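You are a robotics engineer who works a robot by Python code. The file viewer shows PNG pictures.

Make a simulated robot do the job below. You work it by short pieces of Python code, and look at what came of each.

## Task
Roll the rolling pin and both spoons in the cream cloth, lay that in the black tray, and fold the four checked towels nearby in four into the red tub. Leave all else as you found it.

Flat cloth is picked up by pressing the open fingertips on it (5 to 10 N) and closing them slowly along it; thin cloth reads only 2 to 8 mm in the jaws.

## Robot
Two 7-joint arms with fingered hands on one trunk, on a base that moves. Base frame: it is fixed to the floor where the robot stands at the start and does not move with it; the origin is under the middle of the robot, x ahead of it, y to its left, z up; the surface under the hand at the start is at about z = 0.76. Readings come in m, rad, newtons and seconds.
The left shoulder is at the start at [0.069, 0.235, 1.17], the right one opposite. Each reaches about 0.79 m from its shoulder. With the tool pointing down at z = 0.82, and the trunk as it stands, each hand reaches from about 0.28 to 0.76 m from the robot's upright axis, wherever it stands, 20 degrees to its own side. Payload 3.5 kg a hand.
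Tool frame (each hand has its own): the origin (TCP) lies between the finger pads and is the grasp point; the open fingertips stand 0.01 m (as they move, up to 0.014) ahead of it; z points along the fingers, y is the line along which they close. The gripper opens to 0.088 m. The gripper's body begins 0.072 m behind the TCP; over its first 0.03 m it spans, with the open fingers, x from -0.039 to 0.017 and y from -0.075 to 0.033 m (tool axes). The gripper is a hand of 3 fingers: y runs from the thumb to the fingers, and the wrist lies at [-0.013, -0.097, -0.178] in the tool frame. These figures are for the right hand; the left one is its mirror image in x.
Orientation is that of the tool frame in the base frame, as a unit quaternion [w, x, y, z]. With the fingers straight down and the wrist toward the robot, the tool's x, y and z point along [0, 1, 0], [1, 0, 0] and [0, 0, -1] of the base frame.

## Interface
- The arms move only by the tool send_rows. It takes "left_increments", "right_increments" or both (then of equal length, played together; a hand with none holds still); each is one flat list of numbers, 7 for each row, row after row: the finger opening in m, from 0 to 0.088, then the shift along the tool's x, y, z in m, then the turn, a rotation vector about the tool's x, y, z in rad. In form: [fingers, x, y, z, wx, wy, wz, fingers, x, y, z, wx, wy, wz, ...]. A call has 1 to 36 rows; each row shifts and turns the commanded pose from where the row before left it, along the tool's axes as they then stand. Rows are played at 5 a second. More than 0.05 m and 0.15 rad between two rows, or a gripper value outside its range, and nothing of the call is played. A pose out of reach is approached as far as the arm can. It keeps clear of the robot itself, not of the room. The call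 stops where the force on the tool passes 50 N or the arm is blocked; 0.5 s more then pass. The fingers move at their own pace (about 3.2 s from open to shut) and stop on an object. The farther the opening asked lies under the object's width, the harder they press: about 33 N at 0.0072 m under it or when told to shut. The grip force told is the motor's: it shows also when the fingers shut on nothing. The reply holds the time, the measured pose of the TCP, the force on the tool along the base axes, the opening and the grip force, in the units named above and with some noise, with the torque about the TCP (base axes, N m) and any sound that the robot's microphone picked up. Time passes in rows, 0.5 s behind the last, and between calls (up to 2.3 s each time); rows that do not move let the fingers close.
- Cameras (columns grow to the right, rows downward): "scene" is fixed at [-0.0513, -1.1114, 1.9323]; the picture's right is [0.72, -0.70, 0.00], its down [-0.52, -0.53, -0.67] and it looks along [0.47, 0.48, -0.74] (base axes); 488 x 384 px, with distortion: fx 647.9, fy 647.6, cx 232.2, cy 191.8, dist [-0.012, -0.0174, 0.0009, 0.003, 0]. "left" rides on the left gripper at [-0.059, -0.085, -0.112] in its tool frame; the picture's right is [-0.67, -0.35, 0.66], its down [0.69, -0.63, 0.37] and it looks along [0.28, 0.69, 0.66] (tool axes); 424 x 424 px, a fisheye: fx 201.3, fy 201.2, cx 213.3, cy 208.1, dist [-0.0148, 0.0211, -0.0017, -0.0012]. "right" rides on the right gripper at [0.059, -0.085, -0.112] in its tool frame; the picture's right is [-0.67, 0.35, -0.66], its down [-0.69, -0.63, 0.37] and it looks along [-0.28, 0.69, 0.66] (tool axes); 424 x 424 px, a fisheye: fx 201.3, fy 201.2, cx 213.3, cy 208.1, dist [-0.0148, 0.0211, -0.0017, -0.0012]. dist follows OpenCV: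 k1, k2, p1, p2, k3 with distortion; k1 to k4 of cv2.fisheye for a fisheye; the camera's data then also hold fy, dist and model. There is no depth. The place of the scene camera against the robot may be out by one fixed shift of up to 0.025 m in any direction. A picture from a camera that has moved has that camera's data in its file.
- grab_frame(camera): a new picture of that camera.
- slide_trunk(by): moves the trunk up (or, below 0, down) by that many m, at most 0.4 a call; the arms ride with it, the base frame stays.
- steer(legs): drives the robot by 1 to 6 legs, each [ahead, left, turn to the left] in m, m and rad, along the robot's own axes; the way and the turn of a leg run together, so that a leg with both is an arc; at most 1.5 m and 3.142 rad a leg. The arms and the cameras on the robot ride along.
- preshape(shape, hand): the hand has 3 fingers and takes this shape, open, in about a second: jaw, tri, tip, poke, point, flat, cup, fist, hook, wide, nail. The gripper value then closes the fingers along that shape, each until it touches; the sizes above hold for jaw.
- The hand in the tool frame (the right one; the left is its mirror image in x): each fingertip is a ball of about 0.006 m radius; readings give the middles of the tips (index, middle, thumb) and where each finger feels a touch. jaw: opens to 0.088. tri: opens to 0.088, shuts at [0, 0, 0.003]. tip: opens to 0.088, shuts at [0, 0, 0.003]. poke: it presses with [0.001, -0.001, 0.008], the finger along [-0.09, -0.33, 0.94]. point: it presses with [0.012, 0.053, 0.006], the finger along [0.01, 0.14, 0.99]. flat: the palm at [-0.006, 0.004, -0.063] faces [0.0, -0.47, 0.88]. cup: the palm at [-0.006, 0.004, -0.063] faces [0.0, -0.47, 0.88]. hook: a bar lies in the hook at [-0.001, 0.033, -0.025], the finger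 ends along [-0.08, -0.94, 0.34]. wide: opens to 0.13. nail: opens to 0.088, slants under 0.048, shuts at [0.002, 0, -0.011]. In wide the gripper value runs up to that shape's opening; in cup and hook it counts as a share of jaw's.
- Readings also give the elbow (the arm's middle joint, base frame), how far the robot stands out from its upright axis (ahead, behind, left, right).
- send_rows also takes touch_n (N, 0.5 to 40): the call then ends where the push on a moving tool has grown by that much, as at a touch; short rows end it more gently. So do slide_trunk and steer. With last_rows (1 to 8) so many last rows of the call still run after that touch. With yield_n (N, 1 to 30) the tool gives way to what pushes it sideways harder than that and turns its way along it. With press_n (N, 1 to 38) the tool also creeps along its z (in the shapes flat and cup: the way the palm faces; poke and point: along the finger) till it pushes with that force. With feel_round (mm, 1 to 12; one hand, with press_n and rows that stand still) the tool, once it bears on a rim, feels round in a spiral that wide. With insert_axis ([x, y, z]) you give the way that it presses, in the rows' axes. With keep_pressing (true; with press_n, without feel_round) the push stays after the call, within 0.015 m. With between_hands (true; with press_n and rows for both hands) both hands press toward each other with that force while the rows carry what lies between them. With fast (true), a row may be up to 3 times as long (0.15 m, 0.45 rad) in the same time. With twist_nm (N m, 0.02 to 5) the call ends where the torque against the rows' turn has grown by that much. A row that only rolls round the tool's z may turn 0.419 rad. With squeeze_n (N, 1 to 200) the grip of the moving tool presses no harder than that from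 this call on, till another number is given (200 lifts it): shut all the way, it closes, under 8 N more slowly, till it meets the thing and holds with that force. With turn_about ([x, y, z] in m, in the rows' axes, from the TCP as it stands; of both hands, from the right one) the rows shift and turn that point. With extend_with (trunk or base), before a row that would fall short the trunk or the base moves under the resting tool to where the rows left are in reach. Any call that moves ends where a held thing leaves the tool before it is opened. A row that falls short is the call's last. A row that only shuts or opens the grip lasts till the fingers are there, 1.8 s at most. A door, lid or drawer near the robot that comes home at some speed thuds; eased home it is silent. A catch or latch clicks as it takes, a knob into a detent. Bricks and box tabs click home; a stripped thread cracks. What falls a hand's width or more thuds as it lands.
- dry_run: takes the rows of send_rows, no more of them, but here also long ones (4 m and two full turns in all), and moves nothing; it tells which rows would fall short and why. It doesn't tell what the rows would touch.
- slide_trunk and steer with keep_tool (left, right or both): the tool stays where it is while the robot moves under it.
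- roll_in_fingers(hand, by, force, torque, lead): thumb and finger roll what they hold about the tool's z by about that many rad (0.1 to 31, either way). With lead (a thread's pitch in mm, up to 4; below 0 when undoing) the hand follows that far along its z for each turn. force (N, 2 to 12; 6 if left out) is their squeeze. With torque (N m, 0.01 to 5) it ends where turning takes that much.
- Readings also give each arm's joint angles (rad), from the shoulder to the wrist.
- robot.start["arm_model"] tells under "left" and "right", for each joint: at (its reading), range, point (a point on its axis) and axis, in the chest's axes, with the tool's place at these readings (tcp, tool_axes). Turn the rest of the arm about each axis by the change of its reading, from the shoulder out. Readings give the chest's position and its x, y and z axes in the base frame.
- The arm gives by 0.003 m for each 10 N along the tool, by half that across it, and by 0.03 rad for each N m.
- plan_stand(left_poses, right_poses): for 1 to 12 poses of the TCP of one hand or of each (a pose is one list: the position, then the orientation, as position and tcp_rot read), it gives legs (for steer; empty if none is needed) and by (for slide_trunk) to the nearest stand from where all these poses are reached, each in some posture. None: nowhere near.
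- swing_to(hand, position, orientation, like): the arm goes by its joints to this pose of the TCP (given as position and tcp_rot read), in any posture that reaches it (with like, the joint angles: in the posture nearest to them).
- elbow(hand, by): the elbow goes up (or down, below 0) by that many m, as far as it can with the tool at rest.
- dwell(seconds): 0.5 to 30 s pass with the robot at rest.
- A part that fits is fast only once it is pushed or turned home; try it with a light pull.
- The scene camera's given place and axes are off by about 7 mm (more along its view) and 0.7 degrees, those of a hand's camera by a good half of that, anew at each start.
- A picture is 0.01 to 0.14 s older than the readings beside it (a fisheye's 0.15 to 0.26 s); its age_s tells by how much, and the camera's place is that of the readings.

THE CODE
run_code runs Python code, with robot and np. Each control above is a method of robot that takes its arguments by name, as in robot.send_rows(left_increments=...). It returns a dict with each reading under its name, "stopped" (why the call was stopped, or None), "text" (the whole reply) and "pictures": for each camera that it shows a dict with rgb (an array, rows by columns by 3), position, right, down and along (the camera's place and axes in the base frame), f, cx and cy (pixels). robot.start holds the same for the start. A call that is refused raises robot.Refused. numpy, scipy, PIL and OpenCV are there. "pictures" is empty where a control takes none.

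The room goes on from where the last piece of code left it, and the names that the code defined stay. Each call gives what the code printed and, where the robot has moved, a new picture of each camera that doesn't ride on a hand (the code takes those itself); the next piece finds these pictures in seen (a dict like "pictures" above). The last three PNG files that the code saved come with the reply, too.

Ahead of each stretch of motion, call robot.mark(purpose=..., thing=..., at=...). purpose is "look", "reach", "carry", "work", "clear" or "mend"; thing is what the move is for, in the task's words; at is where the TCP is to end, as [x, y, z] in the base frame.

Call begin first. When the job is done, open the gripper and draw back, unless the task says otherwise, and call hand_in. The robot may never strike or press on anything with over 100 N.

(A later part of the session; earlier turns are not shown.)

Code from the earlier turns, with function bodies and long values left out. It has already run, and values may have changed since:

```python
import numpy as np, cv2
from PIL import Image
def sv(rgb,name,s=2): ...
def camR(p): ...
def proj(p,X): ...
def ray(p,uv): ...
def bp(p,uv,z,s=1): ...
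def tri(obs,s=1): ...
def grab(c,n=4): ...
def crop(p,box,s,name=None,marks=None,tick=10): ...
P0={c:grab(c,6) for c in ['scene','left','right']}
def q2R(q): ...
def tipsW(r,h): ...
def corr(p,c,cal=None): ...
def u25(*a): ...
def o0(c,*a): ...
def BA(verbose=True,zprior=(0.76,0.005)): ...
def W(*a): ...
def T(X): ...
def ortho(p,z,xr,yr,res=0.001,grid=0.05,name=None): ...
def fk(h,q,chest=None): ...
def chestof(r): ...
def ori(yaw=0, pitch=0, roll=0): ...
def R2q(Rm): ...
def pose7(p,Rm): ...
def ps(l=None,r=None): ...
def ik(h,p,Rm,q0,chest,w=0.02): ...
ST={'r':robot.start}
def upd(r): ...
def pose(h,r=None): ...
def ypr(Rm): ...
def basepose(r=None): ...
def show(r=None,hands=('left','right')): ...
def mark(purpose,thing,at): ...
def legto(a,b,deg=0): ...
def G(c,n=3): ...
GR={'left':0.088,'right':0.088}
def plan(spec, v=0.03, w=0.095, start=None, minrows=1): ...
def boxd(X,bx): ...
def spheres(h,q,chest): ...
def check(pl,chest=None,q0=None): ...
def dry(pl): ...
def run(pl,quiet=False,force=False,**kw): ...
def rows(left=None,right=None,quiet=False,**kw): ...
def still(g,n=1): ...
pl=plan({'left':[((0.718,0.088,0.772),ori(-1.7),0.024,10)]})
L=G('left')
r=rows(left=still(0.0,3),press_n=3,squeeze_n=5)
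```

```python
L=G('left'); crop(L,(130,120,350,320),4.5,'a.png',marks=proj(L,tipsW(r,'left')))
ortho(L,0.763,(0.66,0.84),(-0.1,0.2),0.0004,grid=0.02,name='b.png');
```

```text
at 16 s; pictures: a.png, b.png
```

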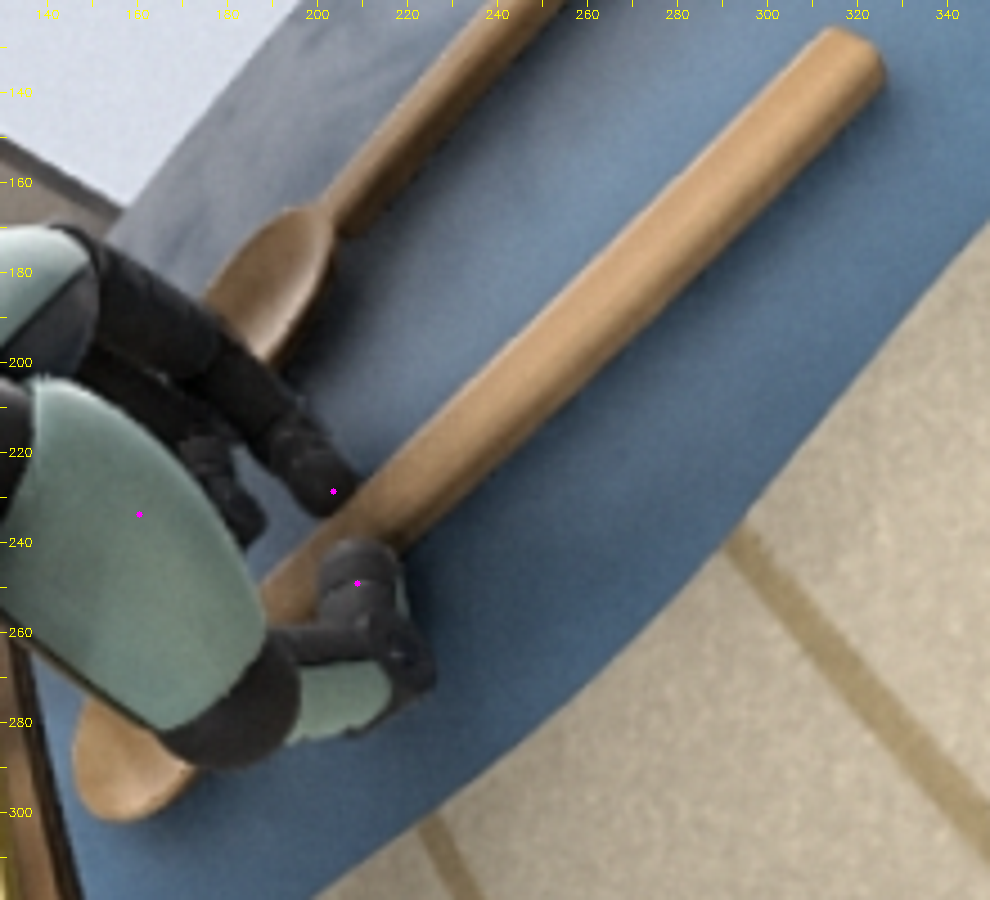

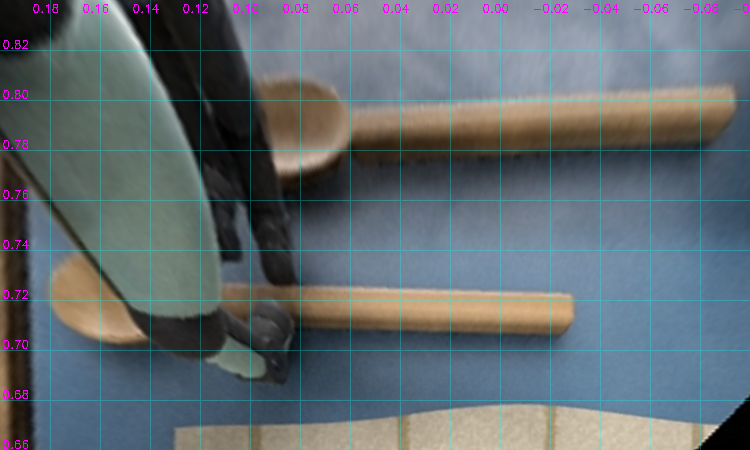

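```python
mark('carry','spoon',(0.445,0.02,0.765))
r=rows(left=[[0,0,0,-0.008,0,0,0]]*4)
L=G('left'); crop(L,(100,80,380,360),3.5,'a.png',marks=proj(L,tipsW(r,'left')))
```

```text
t=17.0 stopped: None base [ 0.063 -0.062  0.265] chest [ 0.085 -0.062  1.126] trunk [-0.204, 0.251]
  left [0.7176 0.088  0.7902] ypr [-1.6 -0.2 -0. ] gap 0.0067 gF 4.2 F [-0.4  0.9 -0.3] elb [0.392 0.278 0.999] q [ 1.12  0.62 -0.94  1.25  0.98 -1.24  1.2 ]
  > left_touch: [[-0.001, 0.0026, -0.0083], -, [-0.0016, -0.0088, -0.0113]]
  > left joints allow a turn about the tool's z of: [1.222, -1.222]
at 17 s; pictures: scene, a.png
```

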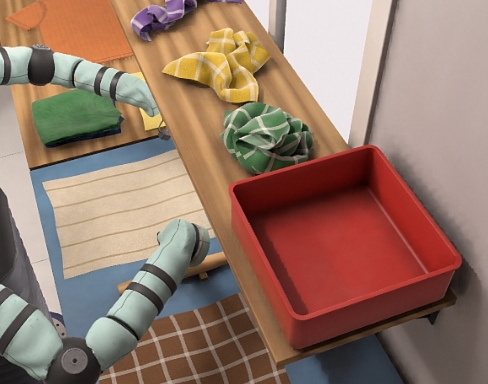

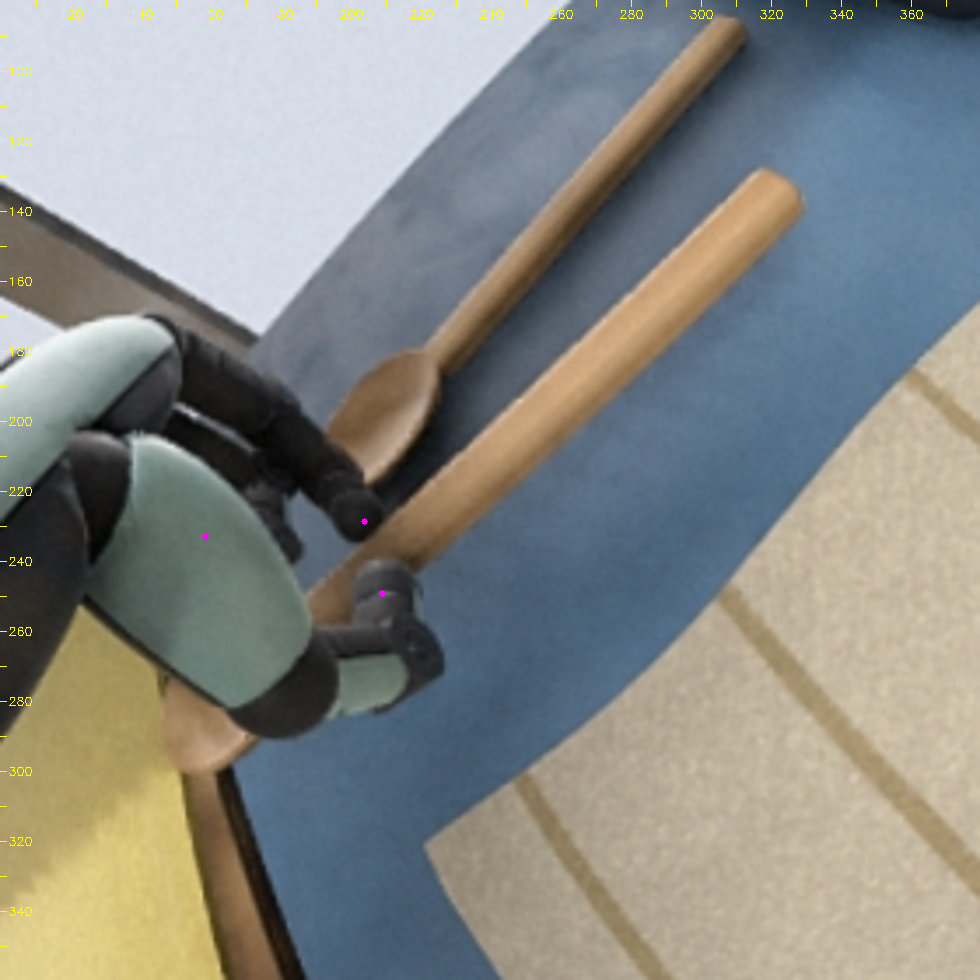

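```python
pl=plan({'left':[((0.60,0.05,0.80),ori(1),0),((0.475,0.02,0.785),ori(4),0),((0.465,0.018,0.764),ori(4.5),0,3)]},v=0.026)
print(dry(pl)); check(pl)
r=run(pl)
L=G('left'); sv(L['rgb'],'a.png',2.2)
```

```text
every row is in reach
left rows 13 ikerr 0.0000 q [ 0.72  0.59 -1.06  2.14  0.82 -2.08  2.1 ] {'table': (0.026, 'finger', 13), 'shirts': (0.044, 'upper', 13)}
t=20.0 stopped: None base [ 0.063 -0.062  0.265] chest [ 0.084 -0.063  1.126] trunk [-0.204, 0.251]
  left [0.4641 0.0177 0.7638] ypr [4.5 0.1 0.1] gap 0.0065 gF 5.1 F [0.4 1.4 1.3] elb [0.307 0.303 0.911] q [ 0.74  0.61 -1.09  2.15  0.84 -2.09  2.13]
  > left_touch: [[-0.001, 0.0027, -0.0076], -, [-0.002, -0.0085, -0.01]]
  > left joints allow a turn about the tool's z of: [1.396, -0.873]
at 20 s; pictures: scene, a.png
```

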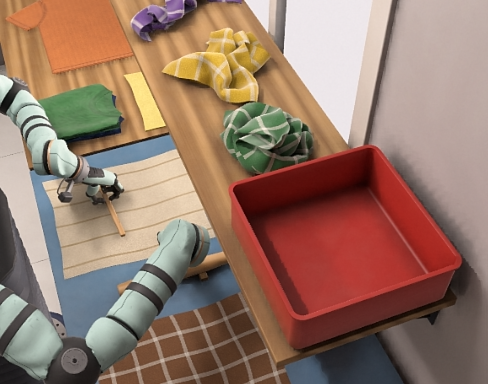

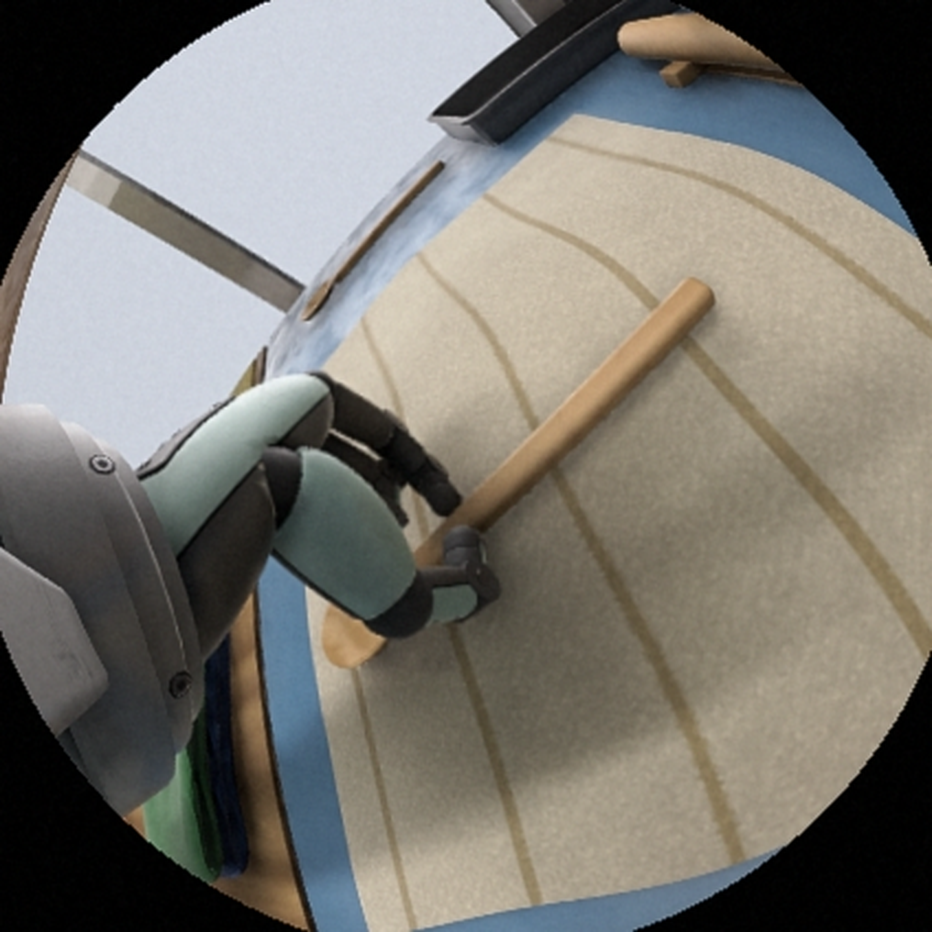

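```python
pl=plan({'left':[((0.485,0.018,0.795),ori(4),0.024,2),((0.72,0.022,0.795),ori(3.2),0.024),((0.784,0.025,0.772),ori(3.2),0.024,3)]},v=0.032); pl['left']['rows'][:,0]=0.024
print(dry(pl)); check(pl)
pl2=plan({'left':[((0.784,0.025,0.755),ori(3.2),0.024,3)]}); print(dry(pl2))
```

```text
every row is in reach
left rows 13 ikerr 0.0013 q [ 1.43  0.1  -0.95  0.21  0.98 -0.84  0.84] {'shelf': (0.045, 'fore', 13), 'table': (0.026, 'finger', 0), 'wall': (0.048, 'finger', 13), 'shirts': (0.048, 'upper', 0)}
left hand would fall short: row 11 (row 11: the arm is stretched; short by 0.008 m and 0.0 rad; the last pose is in reach with the trunk moved by -0.1 m; with extend_with the robot looks for a place from which the rows are in reach)
at 20 s; pictures: scene
```

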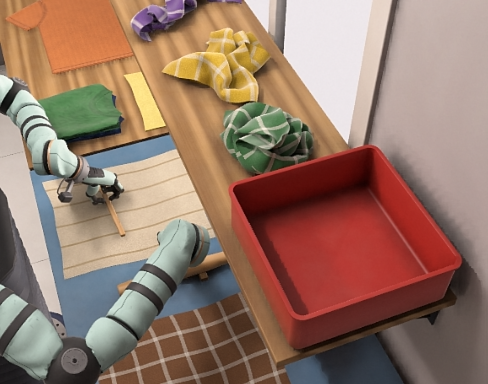

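```python
R2_=ori(3.2,4,-14)
pl=plan({'left':[((0.48,0.018,0.795),ori(4),0.024,2),((0.72,0.024,0.795),R2_,0.024),((0.784,0.023,0.768),R2_,0.024,3)]},v=0.032); pl['left']['rows'][:,0]=0.024
pl2=plan({'left':[((0.786,0.022,0.750),R2_,0.024,3)]}); print(dry(pl2)); check(pl)
if 'every row' in dry(pl2):
    mark('clear','spoon',(0.48,0.018,0.795))
    rows(left=still(0.024,1),quiet=True)
    mark('reach','second spoon',(0.784,0.023,0.76))
    r=run(pl); print(T(tipsW(r,'left')))
    L=G('left'); tp=T(tipsW(r,'left'))
    crop(L,(130,120,350,320),4.5,'a.png',marks=np.r_[proj(L,tipsW(r,'left')),proj(L,W(np.c_[tp[[0,2],:2],[0.765,0.765]]))])
    ortho(L,0.765,(0.72,0.88),(-0.14,0.16),0.0004,grid=0.02,name='b.png');
```

```text
every row is in reach
left rows 13 ikerr 0.0001 q [ 1.26  0.31 -0.93  0.61  0.97 -0.75  0.97] {'table': (0.026, 'finger', 0), 'shirts': (0.048, 'upper', 0)}
t=25.0 stopped: None base [ 0.063 -0.062  0.265] chest [ 0.085 -0.063  1.127] trunk [-0.204, 0.251]
  left [0.7846 0.023  0.7678] ypr [  3.3   4.1 -14. ] gap 0.023 gF 0.0 F [ 1.   2.  -0.2] elb [0.414 0.184 1.004] q [ 1.25  0.32 -0.93  0.66  0.95 -0.76  1.01]
  > left joints allow a turn about the tool's z of: [0.175, -0.524]
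[[0.8017 0.0238 0.779 ]
 [0.7784 0.0386 0.805 ]
 [0.7651 0.0239 0.7775]]
at 25 s; pictures: scene, a.png, b.png
```

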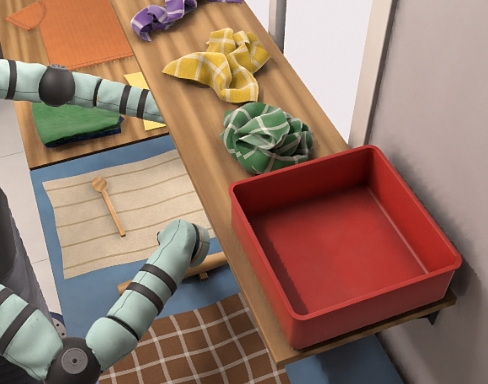

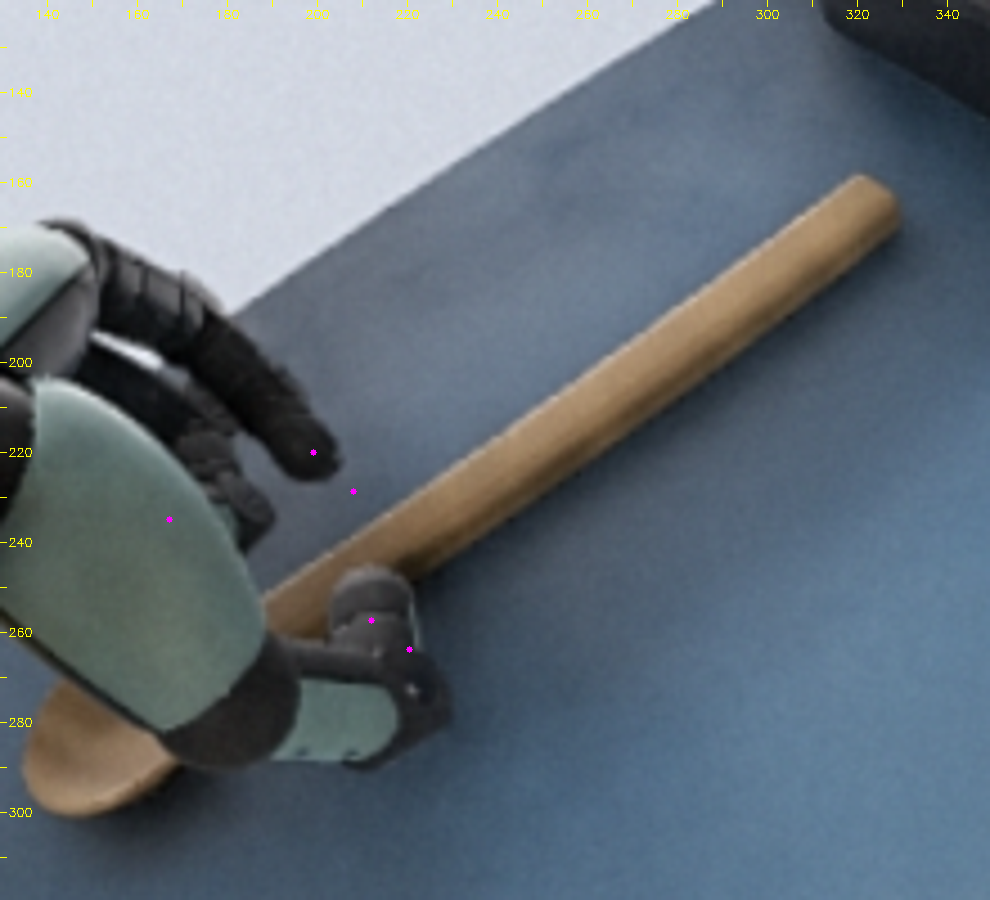

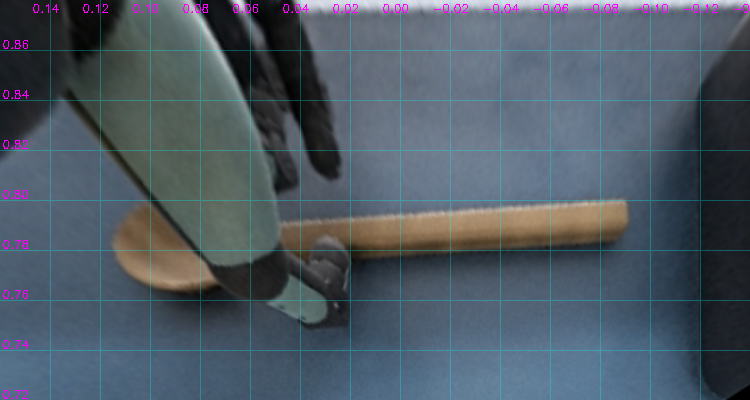

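```python
def wrow(h,g,d,Rm=None):
    Rm=pose(h)[1] if Rm is None else Rm
    return [g,*(Rm.T@np.array(d,float)),0,0,0]
r=rows(left=[wrow('left',0.024,(0.001,0,-0.006)),wrow('left',0.024,(0,0,-0.0035))],quiet=True)
r=rows(left=still(0.0,3),press_n=3,squeeze_n=5); print(T(tipsW(r,'left')))
mark('carry','second spoon',(0.45,-0.02,0.775))
r=rows(left=[wrow('left',0,(0,0,0.008))]*4)
L=G('left'); crop(L,(100,80,380,360),3.5,'a.png',marks=proj(L,tipsW(r,'left')))
S=G('scene'); ortho(S,0.765,(0.30,0.70),(-0.3,0.2),0.0006,grid=0.02,name='b.png');
```

```text
t=28.1 stopped: None base [ 0.063 -0.062  0.265] chest [ 0.085 -0.063  1.127] trunk [-0.204, 0.251]
  left [0.7859 0.023  0.7569] ypr [  3.3   4.1 -14. ] gap 0.0073 gF 5.5 F [0.8 1.6 1.9] elb [0.413 0.173 1.003] q [ 1.25  0.29 -0.93  0.57  0.96 -0.71  0.95]
  > left_mean force: [1.17, 1.44, 1.95]
  > left_touch: [[-0.0019, 0.0028, -0.01], -, [-0.0006, -0.0086, -0.01]]
  > right_mean force: [1.42, -0.1, -0.94]
  > left joints allow a turn about the tool's z of: [0.175, -0.349]
[[0.792  0.0233 0.7674]
 [0.7788 0.0411 0.7997]
 [0.7713 0.0238 0.7686]]
t=29.3 stopped: None base [ 0.063 -0.062  0.265] chest [ 0.085 -0.063  1.127] trunk [-0.205, 0.25]
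  left [0.7853 0.0224 0.7883] ypr [  3.3   4.1 -14. ] gap 0.0073 gF 5.0 F [-0.5  1.1 -0.7] elb [0.415 0.194 1.008] q [ 1.25  0.36 -0.91  0.74  0.95 -0.84  1.05]
  > left_touch: [[-0.0023, 0.0025, -0.0099], -, [-0.0011, -0.009, -0.0105]]
  > left joints allow a turn about the tool's z of: [0.175, -0.524]
at 29 s; pictures: scene, a.png, b.png
```

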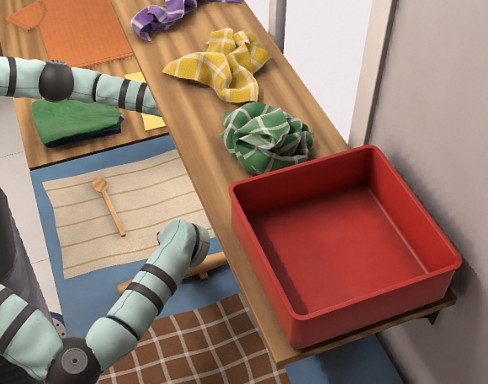

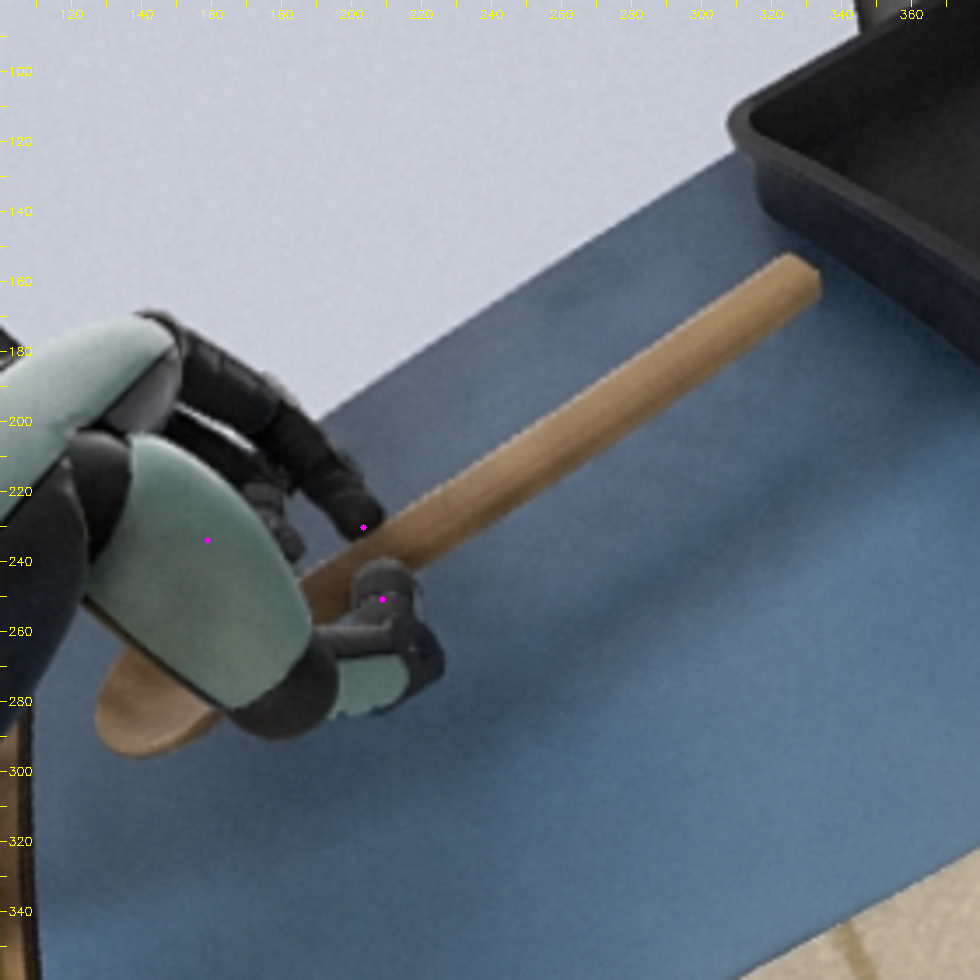

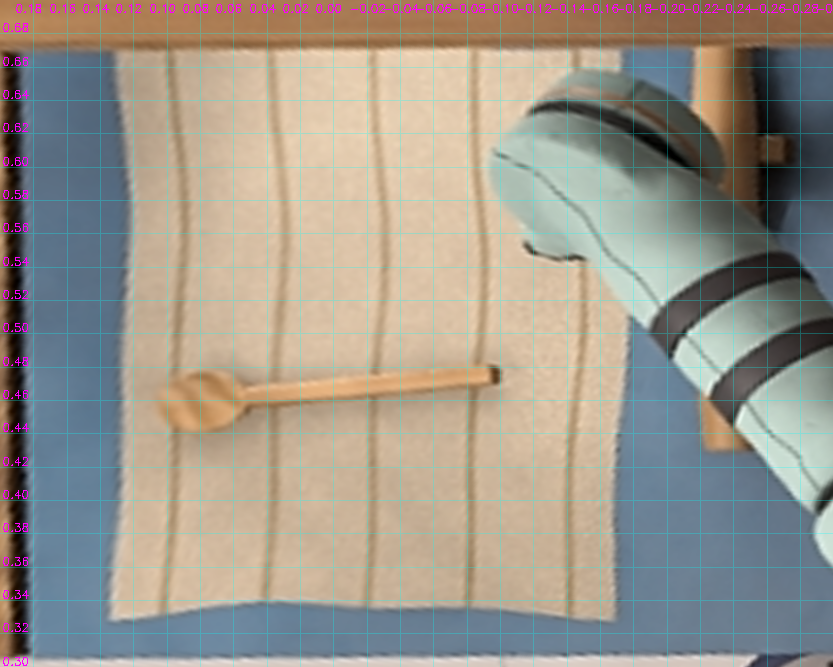

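```python
R2_=ori(4,2,-14)
pl=plan({'left':[((0.62,0.0,0.805),R2_,0),((0.47,-0.023,0.795),R2_,0),((0.459,-0.025,0.7705),R2_,0,3)]},v=0.028)
print(dry(pl)); check(pl)
r=run(pl)
mark('clear','second spoon',(0.45,0.05,0.83))
rows(left=still(0.024,1),quiet=True)
```

```text
every row is in reach
left rows 15 ikerr 0.0000 q [ 0.61  0.54 -1.02  2.16  0.6  -1.81  2.02] {'table': (0.033, 'finger', 15), 'wall': (0.049, 'finger', 0), 'shirts': (0.037, 'upper', 12)}
t=33.5 stopped: None base [ 0.063 -0.062  0.265] chest [ 0.084 -0.063  1.126] trunk [-0.205, 0.25]
  left [ 0.4601 -0.0239  0.7705] ypr [  3.8   1.8 -13.9] gap 0.0073 gF 5.3 F [-0.1  0.4 -0.8] elb [0.287 0.301 0.895] q [ 0.66  0.58 -1.05  2.17  0.63 -1.81  2.07]
  > left_touch: [[-0.002, 0.0031, -0.0101], -, [-0.0011, -0.0096, -0.0099]]
  > left joints allow a turn about the tool's z of: [4.189, -0.873]
at 35 s; pictures: scene
```

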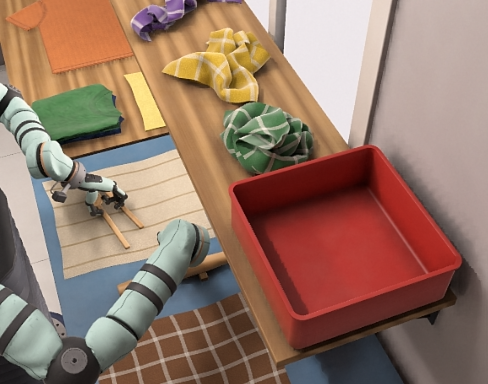

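```python
R_=G('right'); ortho(R_,0.777,(0.40,0.72),(-0.34,-0.15),0.0004,grid=0.02,name='a.png');
L=G('left'); sv(L['rgb'],'b.png',2.2); sv(R_['rgb'],'c.png',2.2)
S0=corr(P0['scene'],'scene'); Rr0=corr(P0['right'],'right')
print(T(tri([(R_,(np.array([168,365])+.5)/2.2-.5),(S0,u25(299,727)),(Rr0,u25(279,617))])[0]))
```

```text
[ 0.4309 -0.2493  0.7845]
at 35 s; pictures: a.png, b.png, c.png
```

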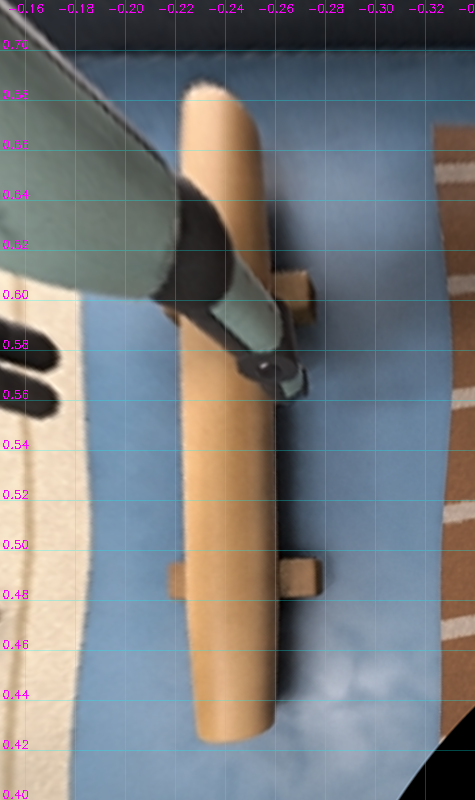

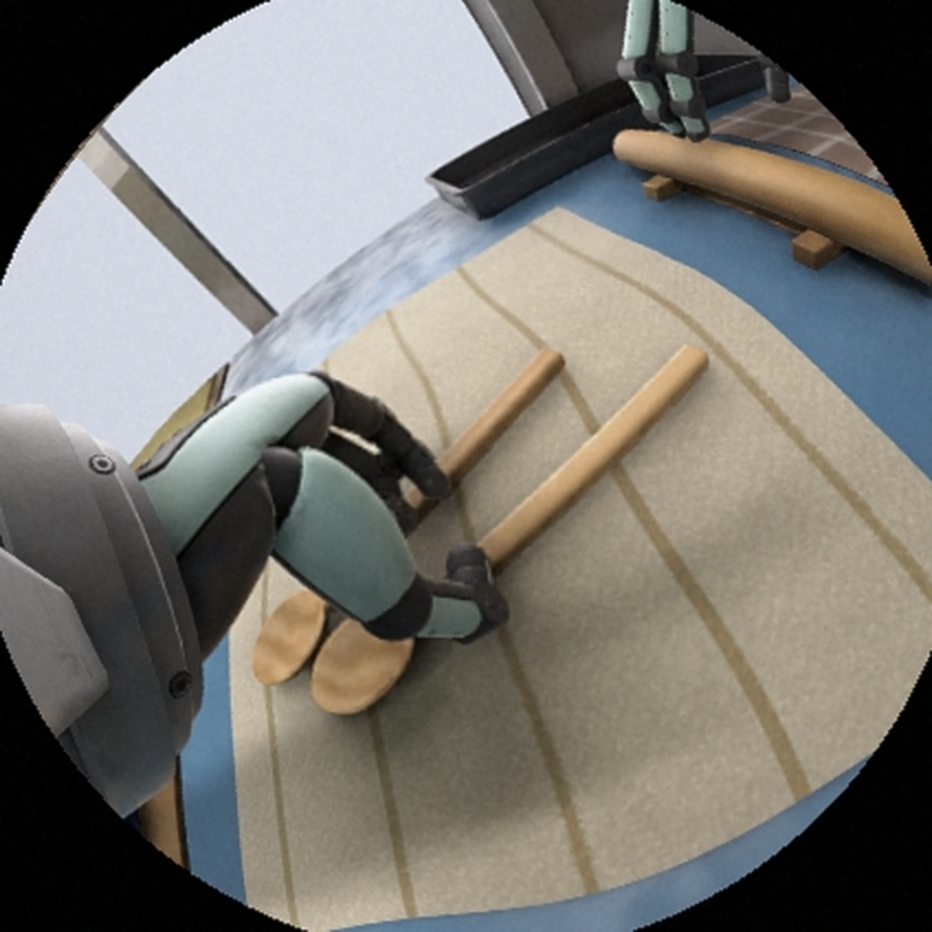

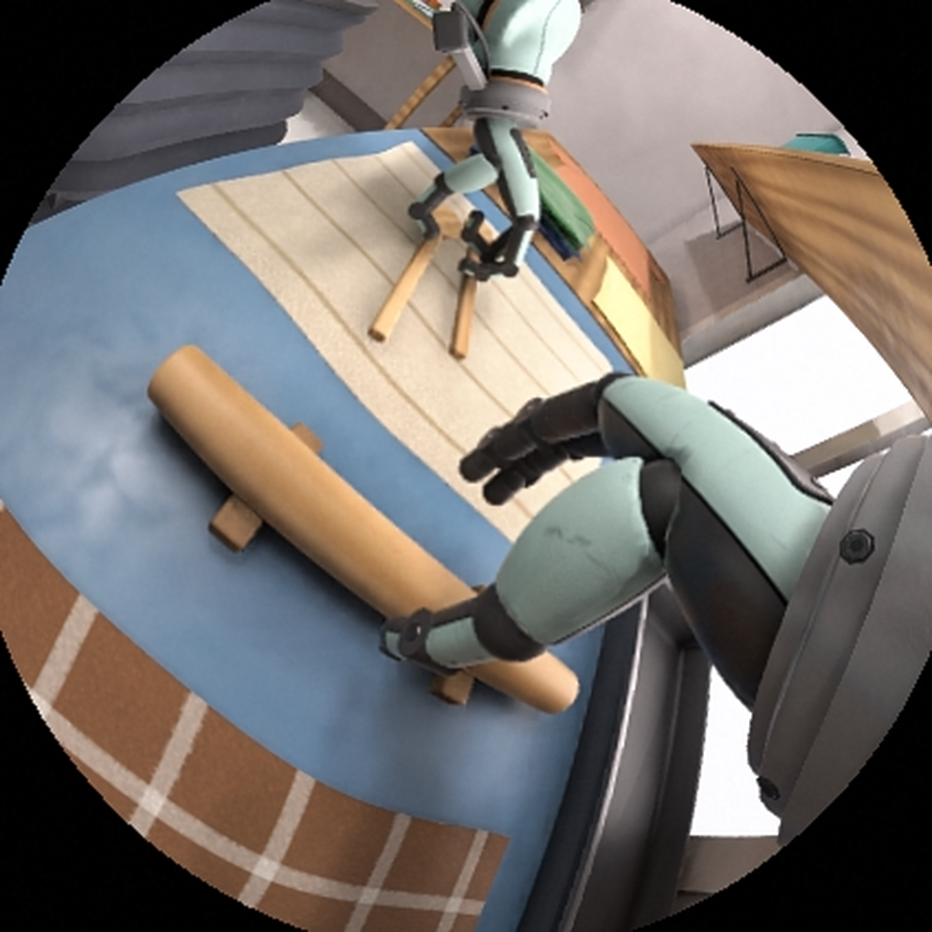

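```python
S=G('scene'); a=ortho(S,0.766,(0.36,0.60),(-0.2,0.16),0.0006,grid=0.02); b=ortho(L,0.766,(0.36,0.60),(-0.2,0.16),0.0006,grid=0.02)
Image.fromarray(np.hstack([a,b])).save('a.png')
r=upd(robot.dwell(seconds=0.5)) if False else ST['r']
print(r['text'])
# pin silhouette check
def pinpts(zc,bc0,bc1,a0,a1,rad=0.0165):
    s=np.linspace(0,1,9); return np.c_[a0+(a1-a0)*s,bc0+(bc1-bc0)*s,np.full(9,zc)]
print(T(tri([(L,(np.array([622,148])+.5)/2.2-.5),(R_,(np.array([566,700])+.5)/2.2-.5)])[0]))
pp=W(pinpts(0.782,-0.248,-0.244,0.43,0.665))
a=crop(L,(260,30,424,150),4,marks=proj(L,pp)); b=crop(R_,(50,140,290,340),2.4,marks=proj(R_,pp))
Image.fromarray(np.hstack([a,b])).save('b.png')
```

```text
clock: 34.8
left_position: [0.4103, -0.2095, 0.7705]
left_tcp_rot: [0.082, 0.816, 0.566, -0.09]
left_ft_force: [0.1, 0.4, -0.6]
left_mean force: [0.1, 0.37, -0.68]
left_ft_torque: [-0.01, -0.15, 0.13]
left_finger_gap: 0.0248
left_grip_force: 0.1
left_shape: nail
left_fingertips: [[-0.0022, 0.0182, -0.0107], [0.007, -0.003, -0.041], [-0.003, -0.019, -0.0118]]
left_joint angles: [0.656, 0.581, -1.054, 2.171, 0.628, -1.808, 2.068]
left_elbow: [0.385, 0.158, 0.895]
right_position: [0.3973, -0.4468, 0.8243]
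right_tcp_rot: [0.0, 0.208, 0.978, 0.0]
right_ft_force: [0.9, -1.0, 1.6]
right_mean force: [0.93, -1.01, 1.51]
right_ft_torque: [-0.01, 0.18, -0.03]
right_finger_gap: 0.061
right_grip_force: 0.1
right_shape: jaw
right_fingertips: [[0.0054, 0.0367, 0.0042], [-0.0085, 0.0361, 0.0028], [0.0001, -0.0359, 0.0022]]
right_joint angles: [0.843, 0.963, -0.693, 1.669, 2.073, -1.443, -0.536]
right_elbow: [0.085, -0.593, 1.001]
left joints allow a turn about the tool's z of: [4.189, -0.873]
trunk travel left (down, up): [-0.205, 0.25]
robot x, y, heading: [0.0321, -0.0821, -0.416]
stands out: [0.55, 0.26, 0.43, 0.52]
chest position: [0.0507, -0.0914, 1.1264]
chest axes: [[0.9015, -0.3989, -0.1682], [0.4047, 0.9144, 0.0006], [0.1536, -0.0686, 0.9858]]
[ 0.6769 -0.2406  0.7789]
at 35 s; pictures: a.png, b.png
```

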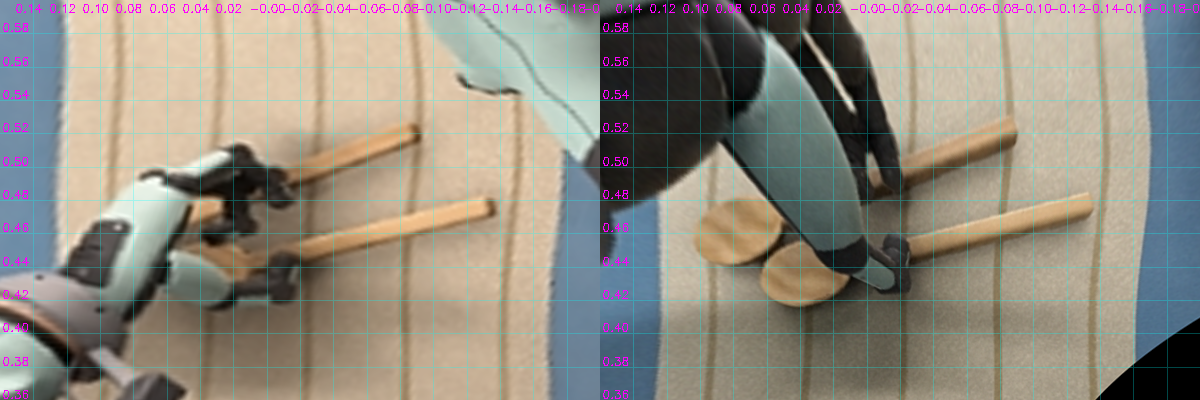

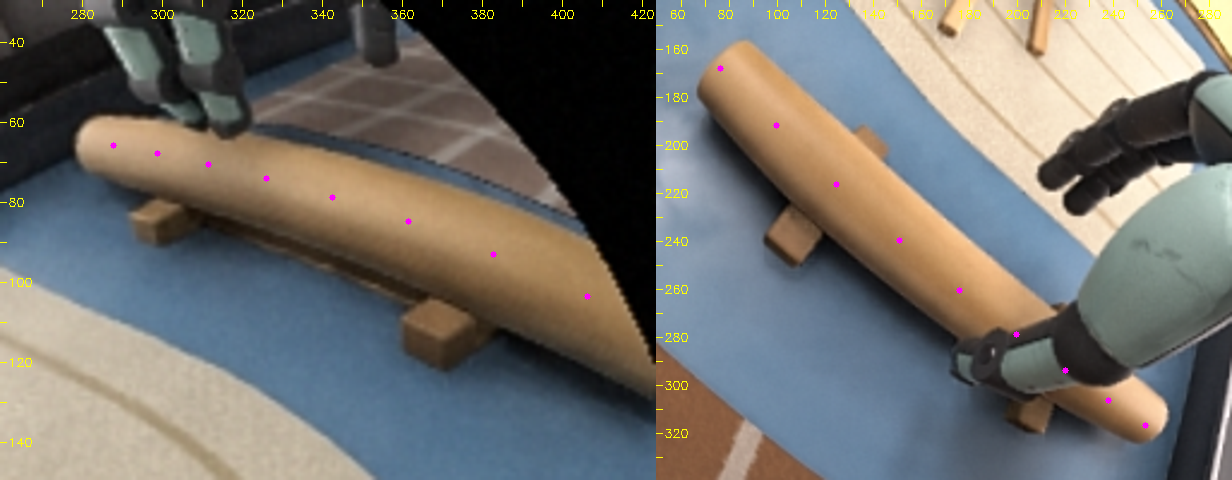

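```python
Rk=ori(0,-18,-8); tipo=np.array([-0.002,0.018,-0.011])
def at_tip(p,Rm,off): return np.array(p)-Rm@off
p0,_=pose('left')
pl=plan({'left':[(p0+[0.003,-0.003,0.016],ori(4,0,-14),0.024,1),(at_tip((0.525,-0.065,0.80),Rk,tipo),Rk,0.024),(at_tip((0.537,-0.07,0.7705),Rk,tipo),Rk,0.024,2)],
         'right':[((0.547,-0.245,0.82),ori(89),0.056),((0.55,-0.245,0.80),ori(89),0.056),((0.551,-0.245,0.783),ori(89),0.056)]},v=0.02)
print(dry(pl)); check(pl)
mark('mend','spoon',(0.537,-0.07,0.765))
r=run(pl); print(T(tipsW(r,'left')))
pl=plan({'left':[(at_tip((0.476,-0.07,0.7705),Rk,tipo),Rk,0.024)]},v=0.012)
r=run(pl)
L=G('left'); S=G('scene'); a=ortho(S,0.766,(0.36,0.60),(-0.2,0.16),0.0006,grid=0.02); b=ortho(L,0.766,(0.36,0.60),(-0.2,0.16),0.0006,grid=0.02)
Image.fromarray(np.hstack([a,b])).save('a.png'); R_=G('right'); sv(R_['rgb'],'b.png',2)
```

```text
every row is in reach
left rows 7 ikerr 0.0000 q [ 0.93  0.37 -0.94  1.69  1.16 -1.86  1.85] {'table': (0.011, 'finger', 7), 'shirts': (0.041, 'upper', 0)}
right rows 7 ikerr 0.0000 q [ 0.8   0.89 -0.7   1.56  2.   -1.4  -0.63] {'shelf': (0.031, 'wrist', 0), 'table': (0.045, 'finger', 7)}
t=37.3 stopped: None base [ 0.063 -0.062  0.265] chest [ 0.084 -0.063  1.127] trunk [-0.205, 0.25]
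  left [ 0.5161 -0.0701  0.7656] ypr [ -0.  -17.8  -8.2] gap 0.0248 gF 0.1 F [-0.8  0.2 -0.7] elb [0.354 0.226 0.923] q [ 0.91  0.37 -0.92  1.71  1.15 -1.88  1.85]
  right [ 0.5509 -0.2448  0.7844] ypr [89.1  0.1  0.1] gap 0.0575 gF 0.0 F [ 3.3  0.9 -0.7] elb [ 0.317 -0.495  0.981] q [ 0.8   0.9  -0.7   1.58  2.   -1.4  -0.61]
  > left joints allow a turn about the tool's z of: [2.618, -0.698]
  > right joints allow a turn about the tool's z of: [3.142, -3.491]
[[ 0.5368 -0.0707  0.7704]
 [ 0.5247 -0.0575  0.8026]
 [ 0.5017 -0.0714  0.7829]]
t=38.9 stopped: None base [ 0.063 -0.062  0.265] chest [ 0.084 -0.063  1.127] trunk [-0.205, 0.25]
  left [ 0.456  -0.0698  0.7658] ypr [  0.1 -18.1  -8. ] gap 0.0248 gF 0.1 F [1.  1.  0.4] elb [0.332 0.237 0.905] q [ 0.82  0.39 -0.98  1.92  1.16 -2.03  2.04]
  > left joints allow a turn about the tool's z of: [5.411, -0.524]
at 39 s; pictures: scene, a.png, b.png
```

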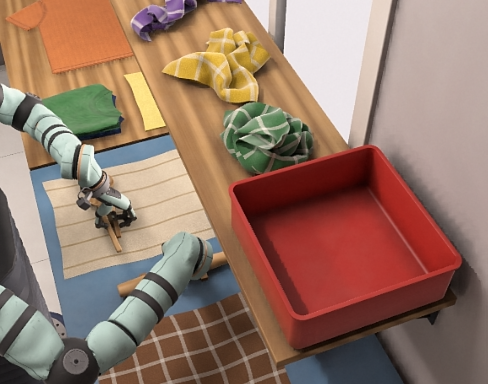

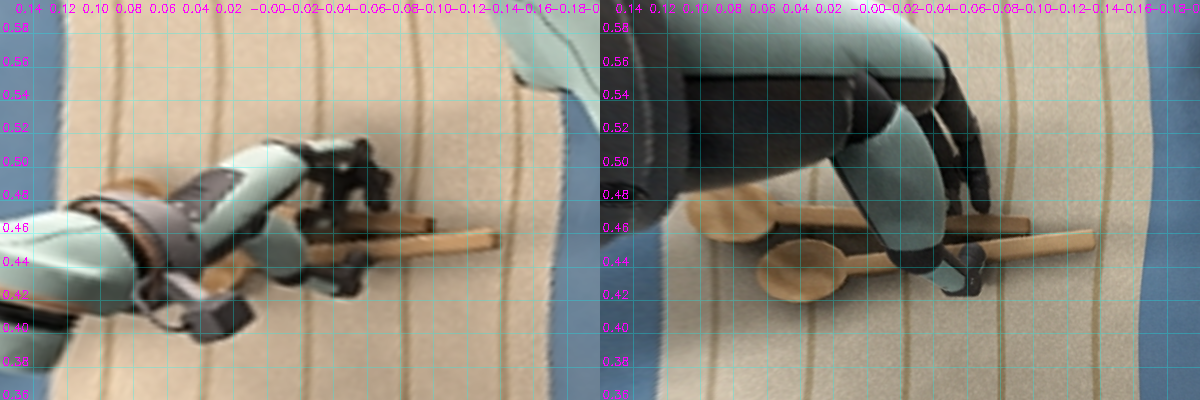

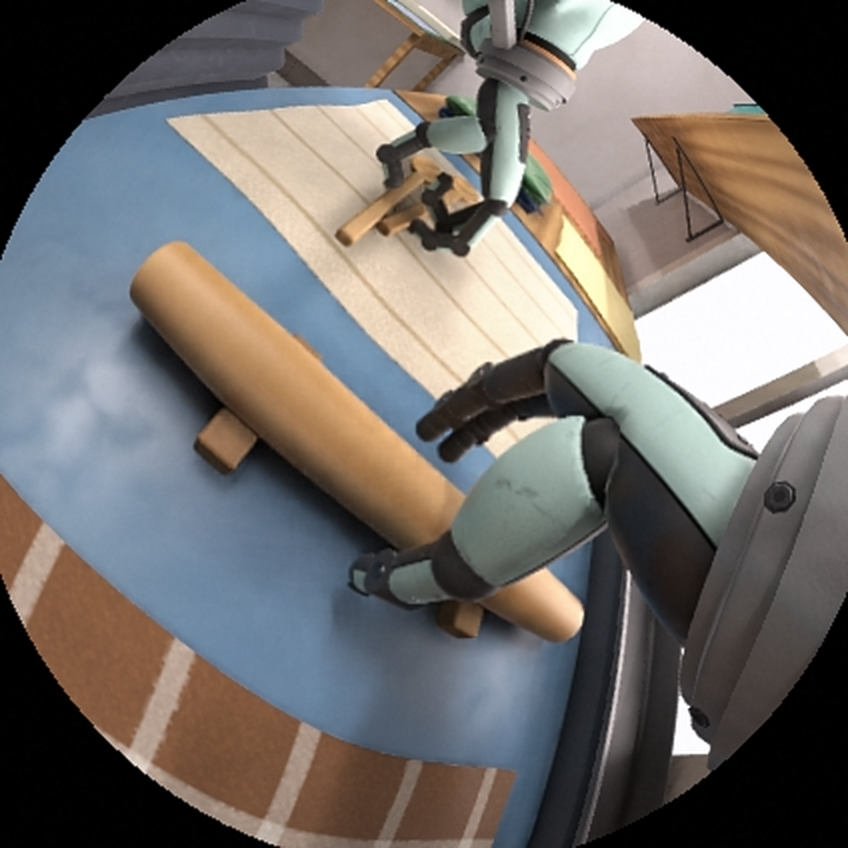

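```python
p0,_=pose('left')
pl=plan({'left':[(p0+[0.005,0,0.035],Rk,0.024,2),((0.48,0.165,0.84),ori(0,0,0),0.024)],'right':[(None,None,0.0),((0.551,-0.245,0.783),None,0.0)]},v=0.03); pl['right']['rows'][:,0]=0
print(dry(pl)); check(pl)
mark('reach','rolling pin',(0.551,-0.245,0.783))
r=run(pl,squeeze_n=16)
```

```text
every row is in reach
left rows 10 ikerr 0.0000 q [ 0.53  1.09 -0.63  2.37  1.04 -1.73  1.67] {'table': (0.012, 'finger', 0), 'shirts': (0.04, 'upper', 0)}
right rows 10 ikerr 0.0000 q [ 0.8   0.89 -0.71  1.56  2.01 -1.4  -0.63] {'table': (0.045, 'finger', 9)}
t=42.1 stopped: None base [ 0.063 -0.062  0.265] chest [ 0.083 -0.062  1.127] trunk [-0.205, 0.25]
  left [0.4791 0.1654 0.8398] ypr [-0.3  0.1 -0.1] gap 0.0248 gF 0.1 F [-2.2  0.3 -0.3] elb [0.237 0.426 0.988] q [ 0.51  1.09 -0.61  2.38  1.04 -1.74  1.66]
  right [ 0.5509 -0.2444  0.7831] ypr [89.1 -0.   0.1] gap 0.0246 gF 16.4 F [ 3.4 -1.   0.4] elb [ 0.317 -0.495  0.98 ] q [ 0.8   0.89 -0.7   1.57  2.   -1.4  -0.62]
  > right_touch: [[0.0048, 0.0136, 0.0032], [-0.009, 0.0137, 0.0025], [0.0001, -0.0181, 0.0026]]
  > left joints allow a turn about the tool's z of: [5.411, -0.524]
  > right joints allow a turn about the tool's z of: [3.142, -3.491]
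at 42 s; pictures: scene
```

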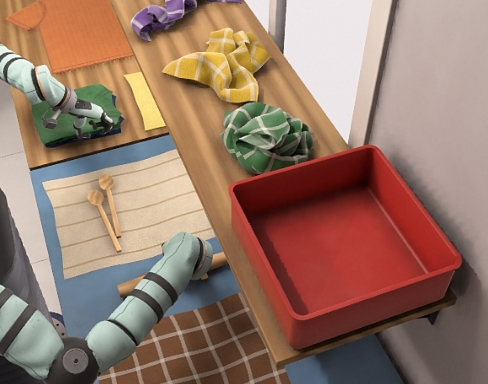

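```python
pl=plan({'right':[((0.545,-0.243,0.812),ori(86),0,2),((0.52,-0.08,0.815),ori(20),0),((0.509,-0.025,0.797),ori(-1),0),((0.503,-0.025,0.7835),ori(-1),0,2)]},v=0.03,w=0.11)
print(dry(pl)); check(pl)
mark('carry','rolling pin',(0.503,-0.025,0.781))
r=run(pl)
L=G('left'); R_=G('right'); sv(L['rgb'],'a.png',2); sv(R_['rgb'],'b.png',2)
```

```text
every row is in reach
right rows 18 ikerr 0.0000 q [ 0.66  0.07 -0.82  1.79  0.57 -2.1   1.71] {'shelf': (0.048, 'wrist', 3), 'table': (0.045, 'finger', 0)}
t=46.7 stopped: None base [ 0.063 -0.062  0.265] chest [ 0.083 -0.061  1.127] trunk [-0.205, 0.25]
  right [ 0.5037 -0.0252  0.7837] ypr [-1.1 -0.2 -0. ] gap 0.0248 gF 15.8 F [3.3 0.8 0.5] elb [ 0.323 -0.303  0.888] q [ 0.8   0.18 -0.96  1.8   0.76 -2.13  1.93]
  > right_touch: [[0.006, 0.014, 0.0031], [-0.0087, 0.0139, 0.0031], [0.0001, -0.0177, 0.0026]]
  > right joints allow a turn about the tool's z of: [0.524, -5.585]
at 47 s; pictures: scene, a.png, b.png
```

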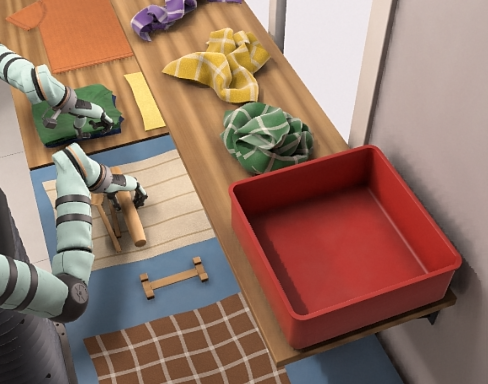

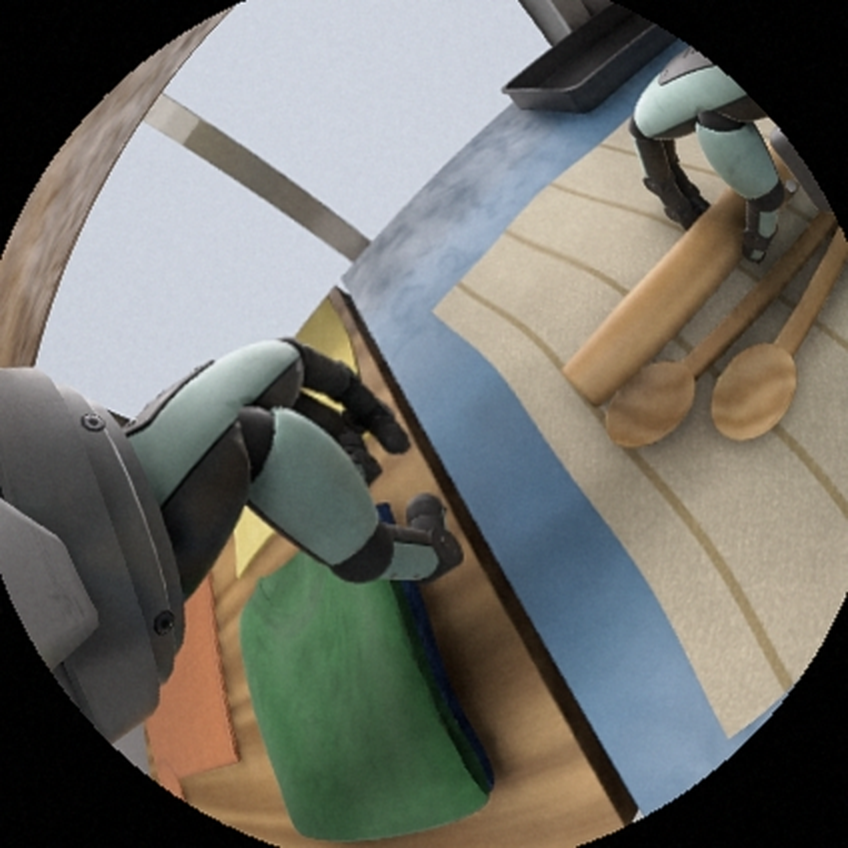

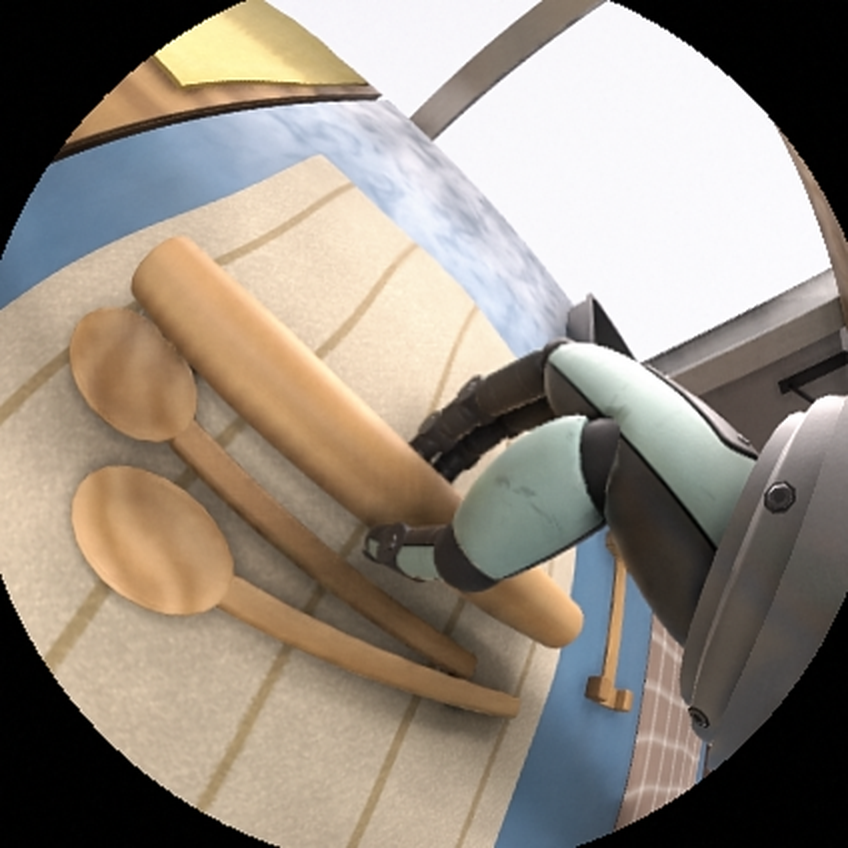

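```python
r=rows(right=[wrow('right',0,(-0.003,0,-0.003))]+still(0,1))
mark('clear','rolling pin',(0.48,-0.10,0.84))
r=rows(right=still(0.044,1),quiet=True)
p0,_=pose('right')
pl=plan({'right':[(p0+[0,0,0.035],ori(),0.046,2),((0.48,-0.06,0.84),ori(),0.05)]},v=0.025)
r=run(pl)
S=G('scene'); R_=G('right'); a=ortho(S,0.77,(0.30,0.62),(-0.2,0.16),0.0006,grid=0.02); b=ortho(R_,0.77,(0.30,0.62),(-0.2,0.16),0.0006,grid=0.02)
Image.fromarray(np.hstack([a,b])).save('a.png')
```

```text
t=47.3 stopped: None base [ 0.063 -0.062  0.265] chest [ 0.083 -0.061  1.127] trunk [-0.205, 0.25]
  right [ 0.5    -0.0253  0.7808] ypr [-1.1 -0.2 -0. ] gap 0.0248 gF 15.9 F [ 1.9 -2.3  0.6] elb [ 0.32  -0.303  0.886] q [ 0.79  0.19 -0.96  1.81  0.75 -2.13  1.93]
  > right_touch: [[0.0057, 0.0144, 0.0033], [-0.0088, 0.0133, 0.0026], [0.0002, -0.0179, 0.0027]]
  > right joints allow a turn about the tool's z of: [0.524, -5.585]
t=50.2 stopped: None base [ 0.063 -0.062  0.265] chest [ 0.083 -0.061  1.127] trunk [-0.205, 0.25]
  right [ 0.4803 -0.0601  0.8401] ypr [-0.2  0.  -0.2] gap 0.0494 gF 0.0 F [ 2.7  0.1 -0.4] elb [ 0.3   -0.305  0.87 ] q [ 0.7   0.16 -0.8   2.06  0.92 -2.48  1.95]
  > right joints allow a turn about the tool's z of: [0.349, -5.76]
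at 50 s; pictures: scene, a.png
```

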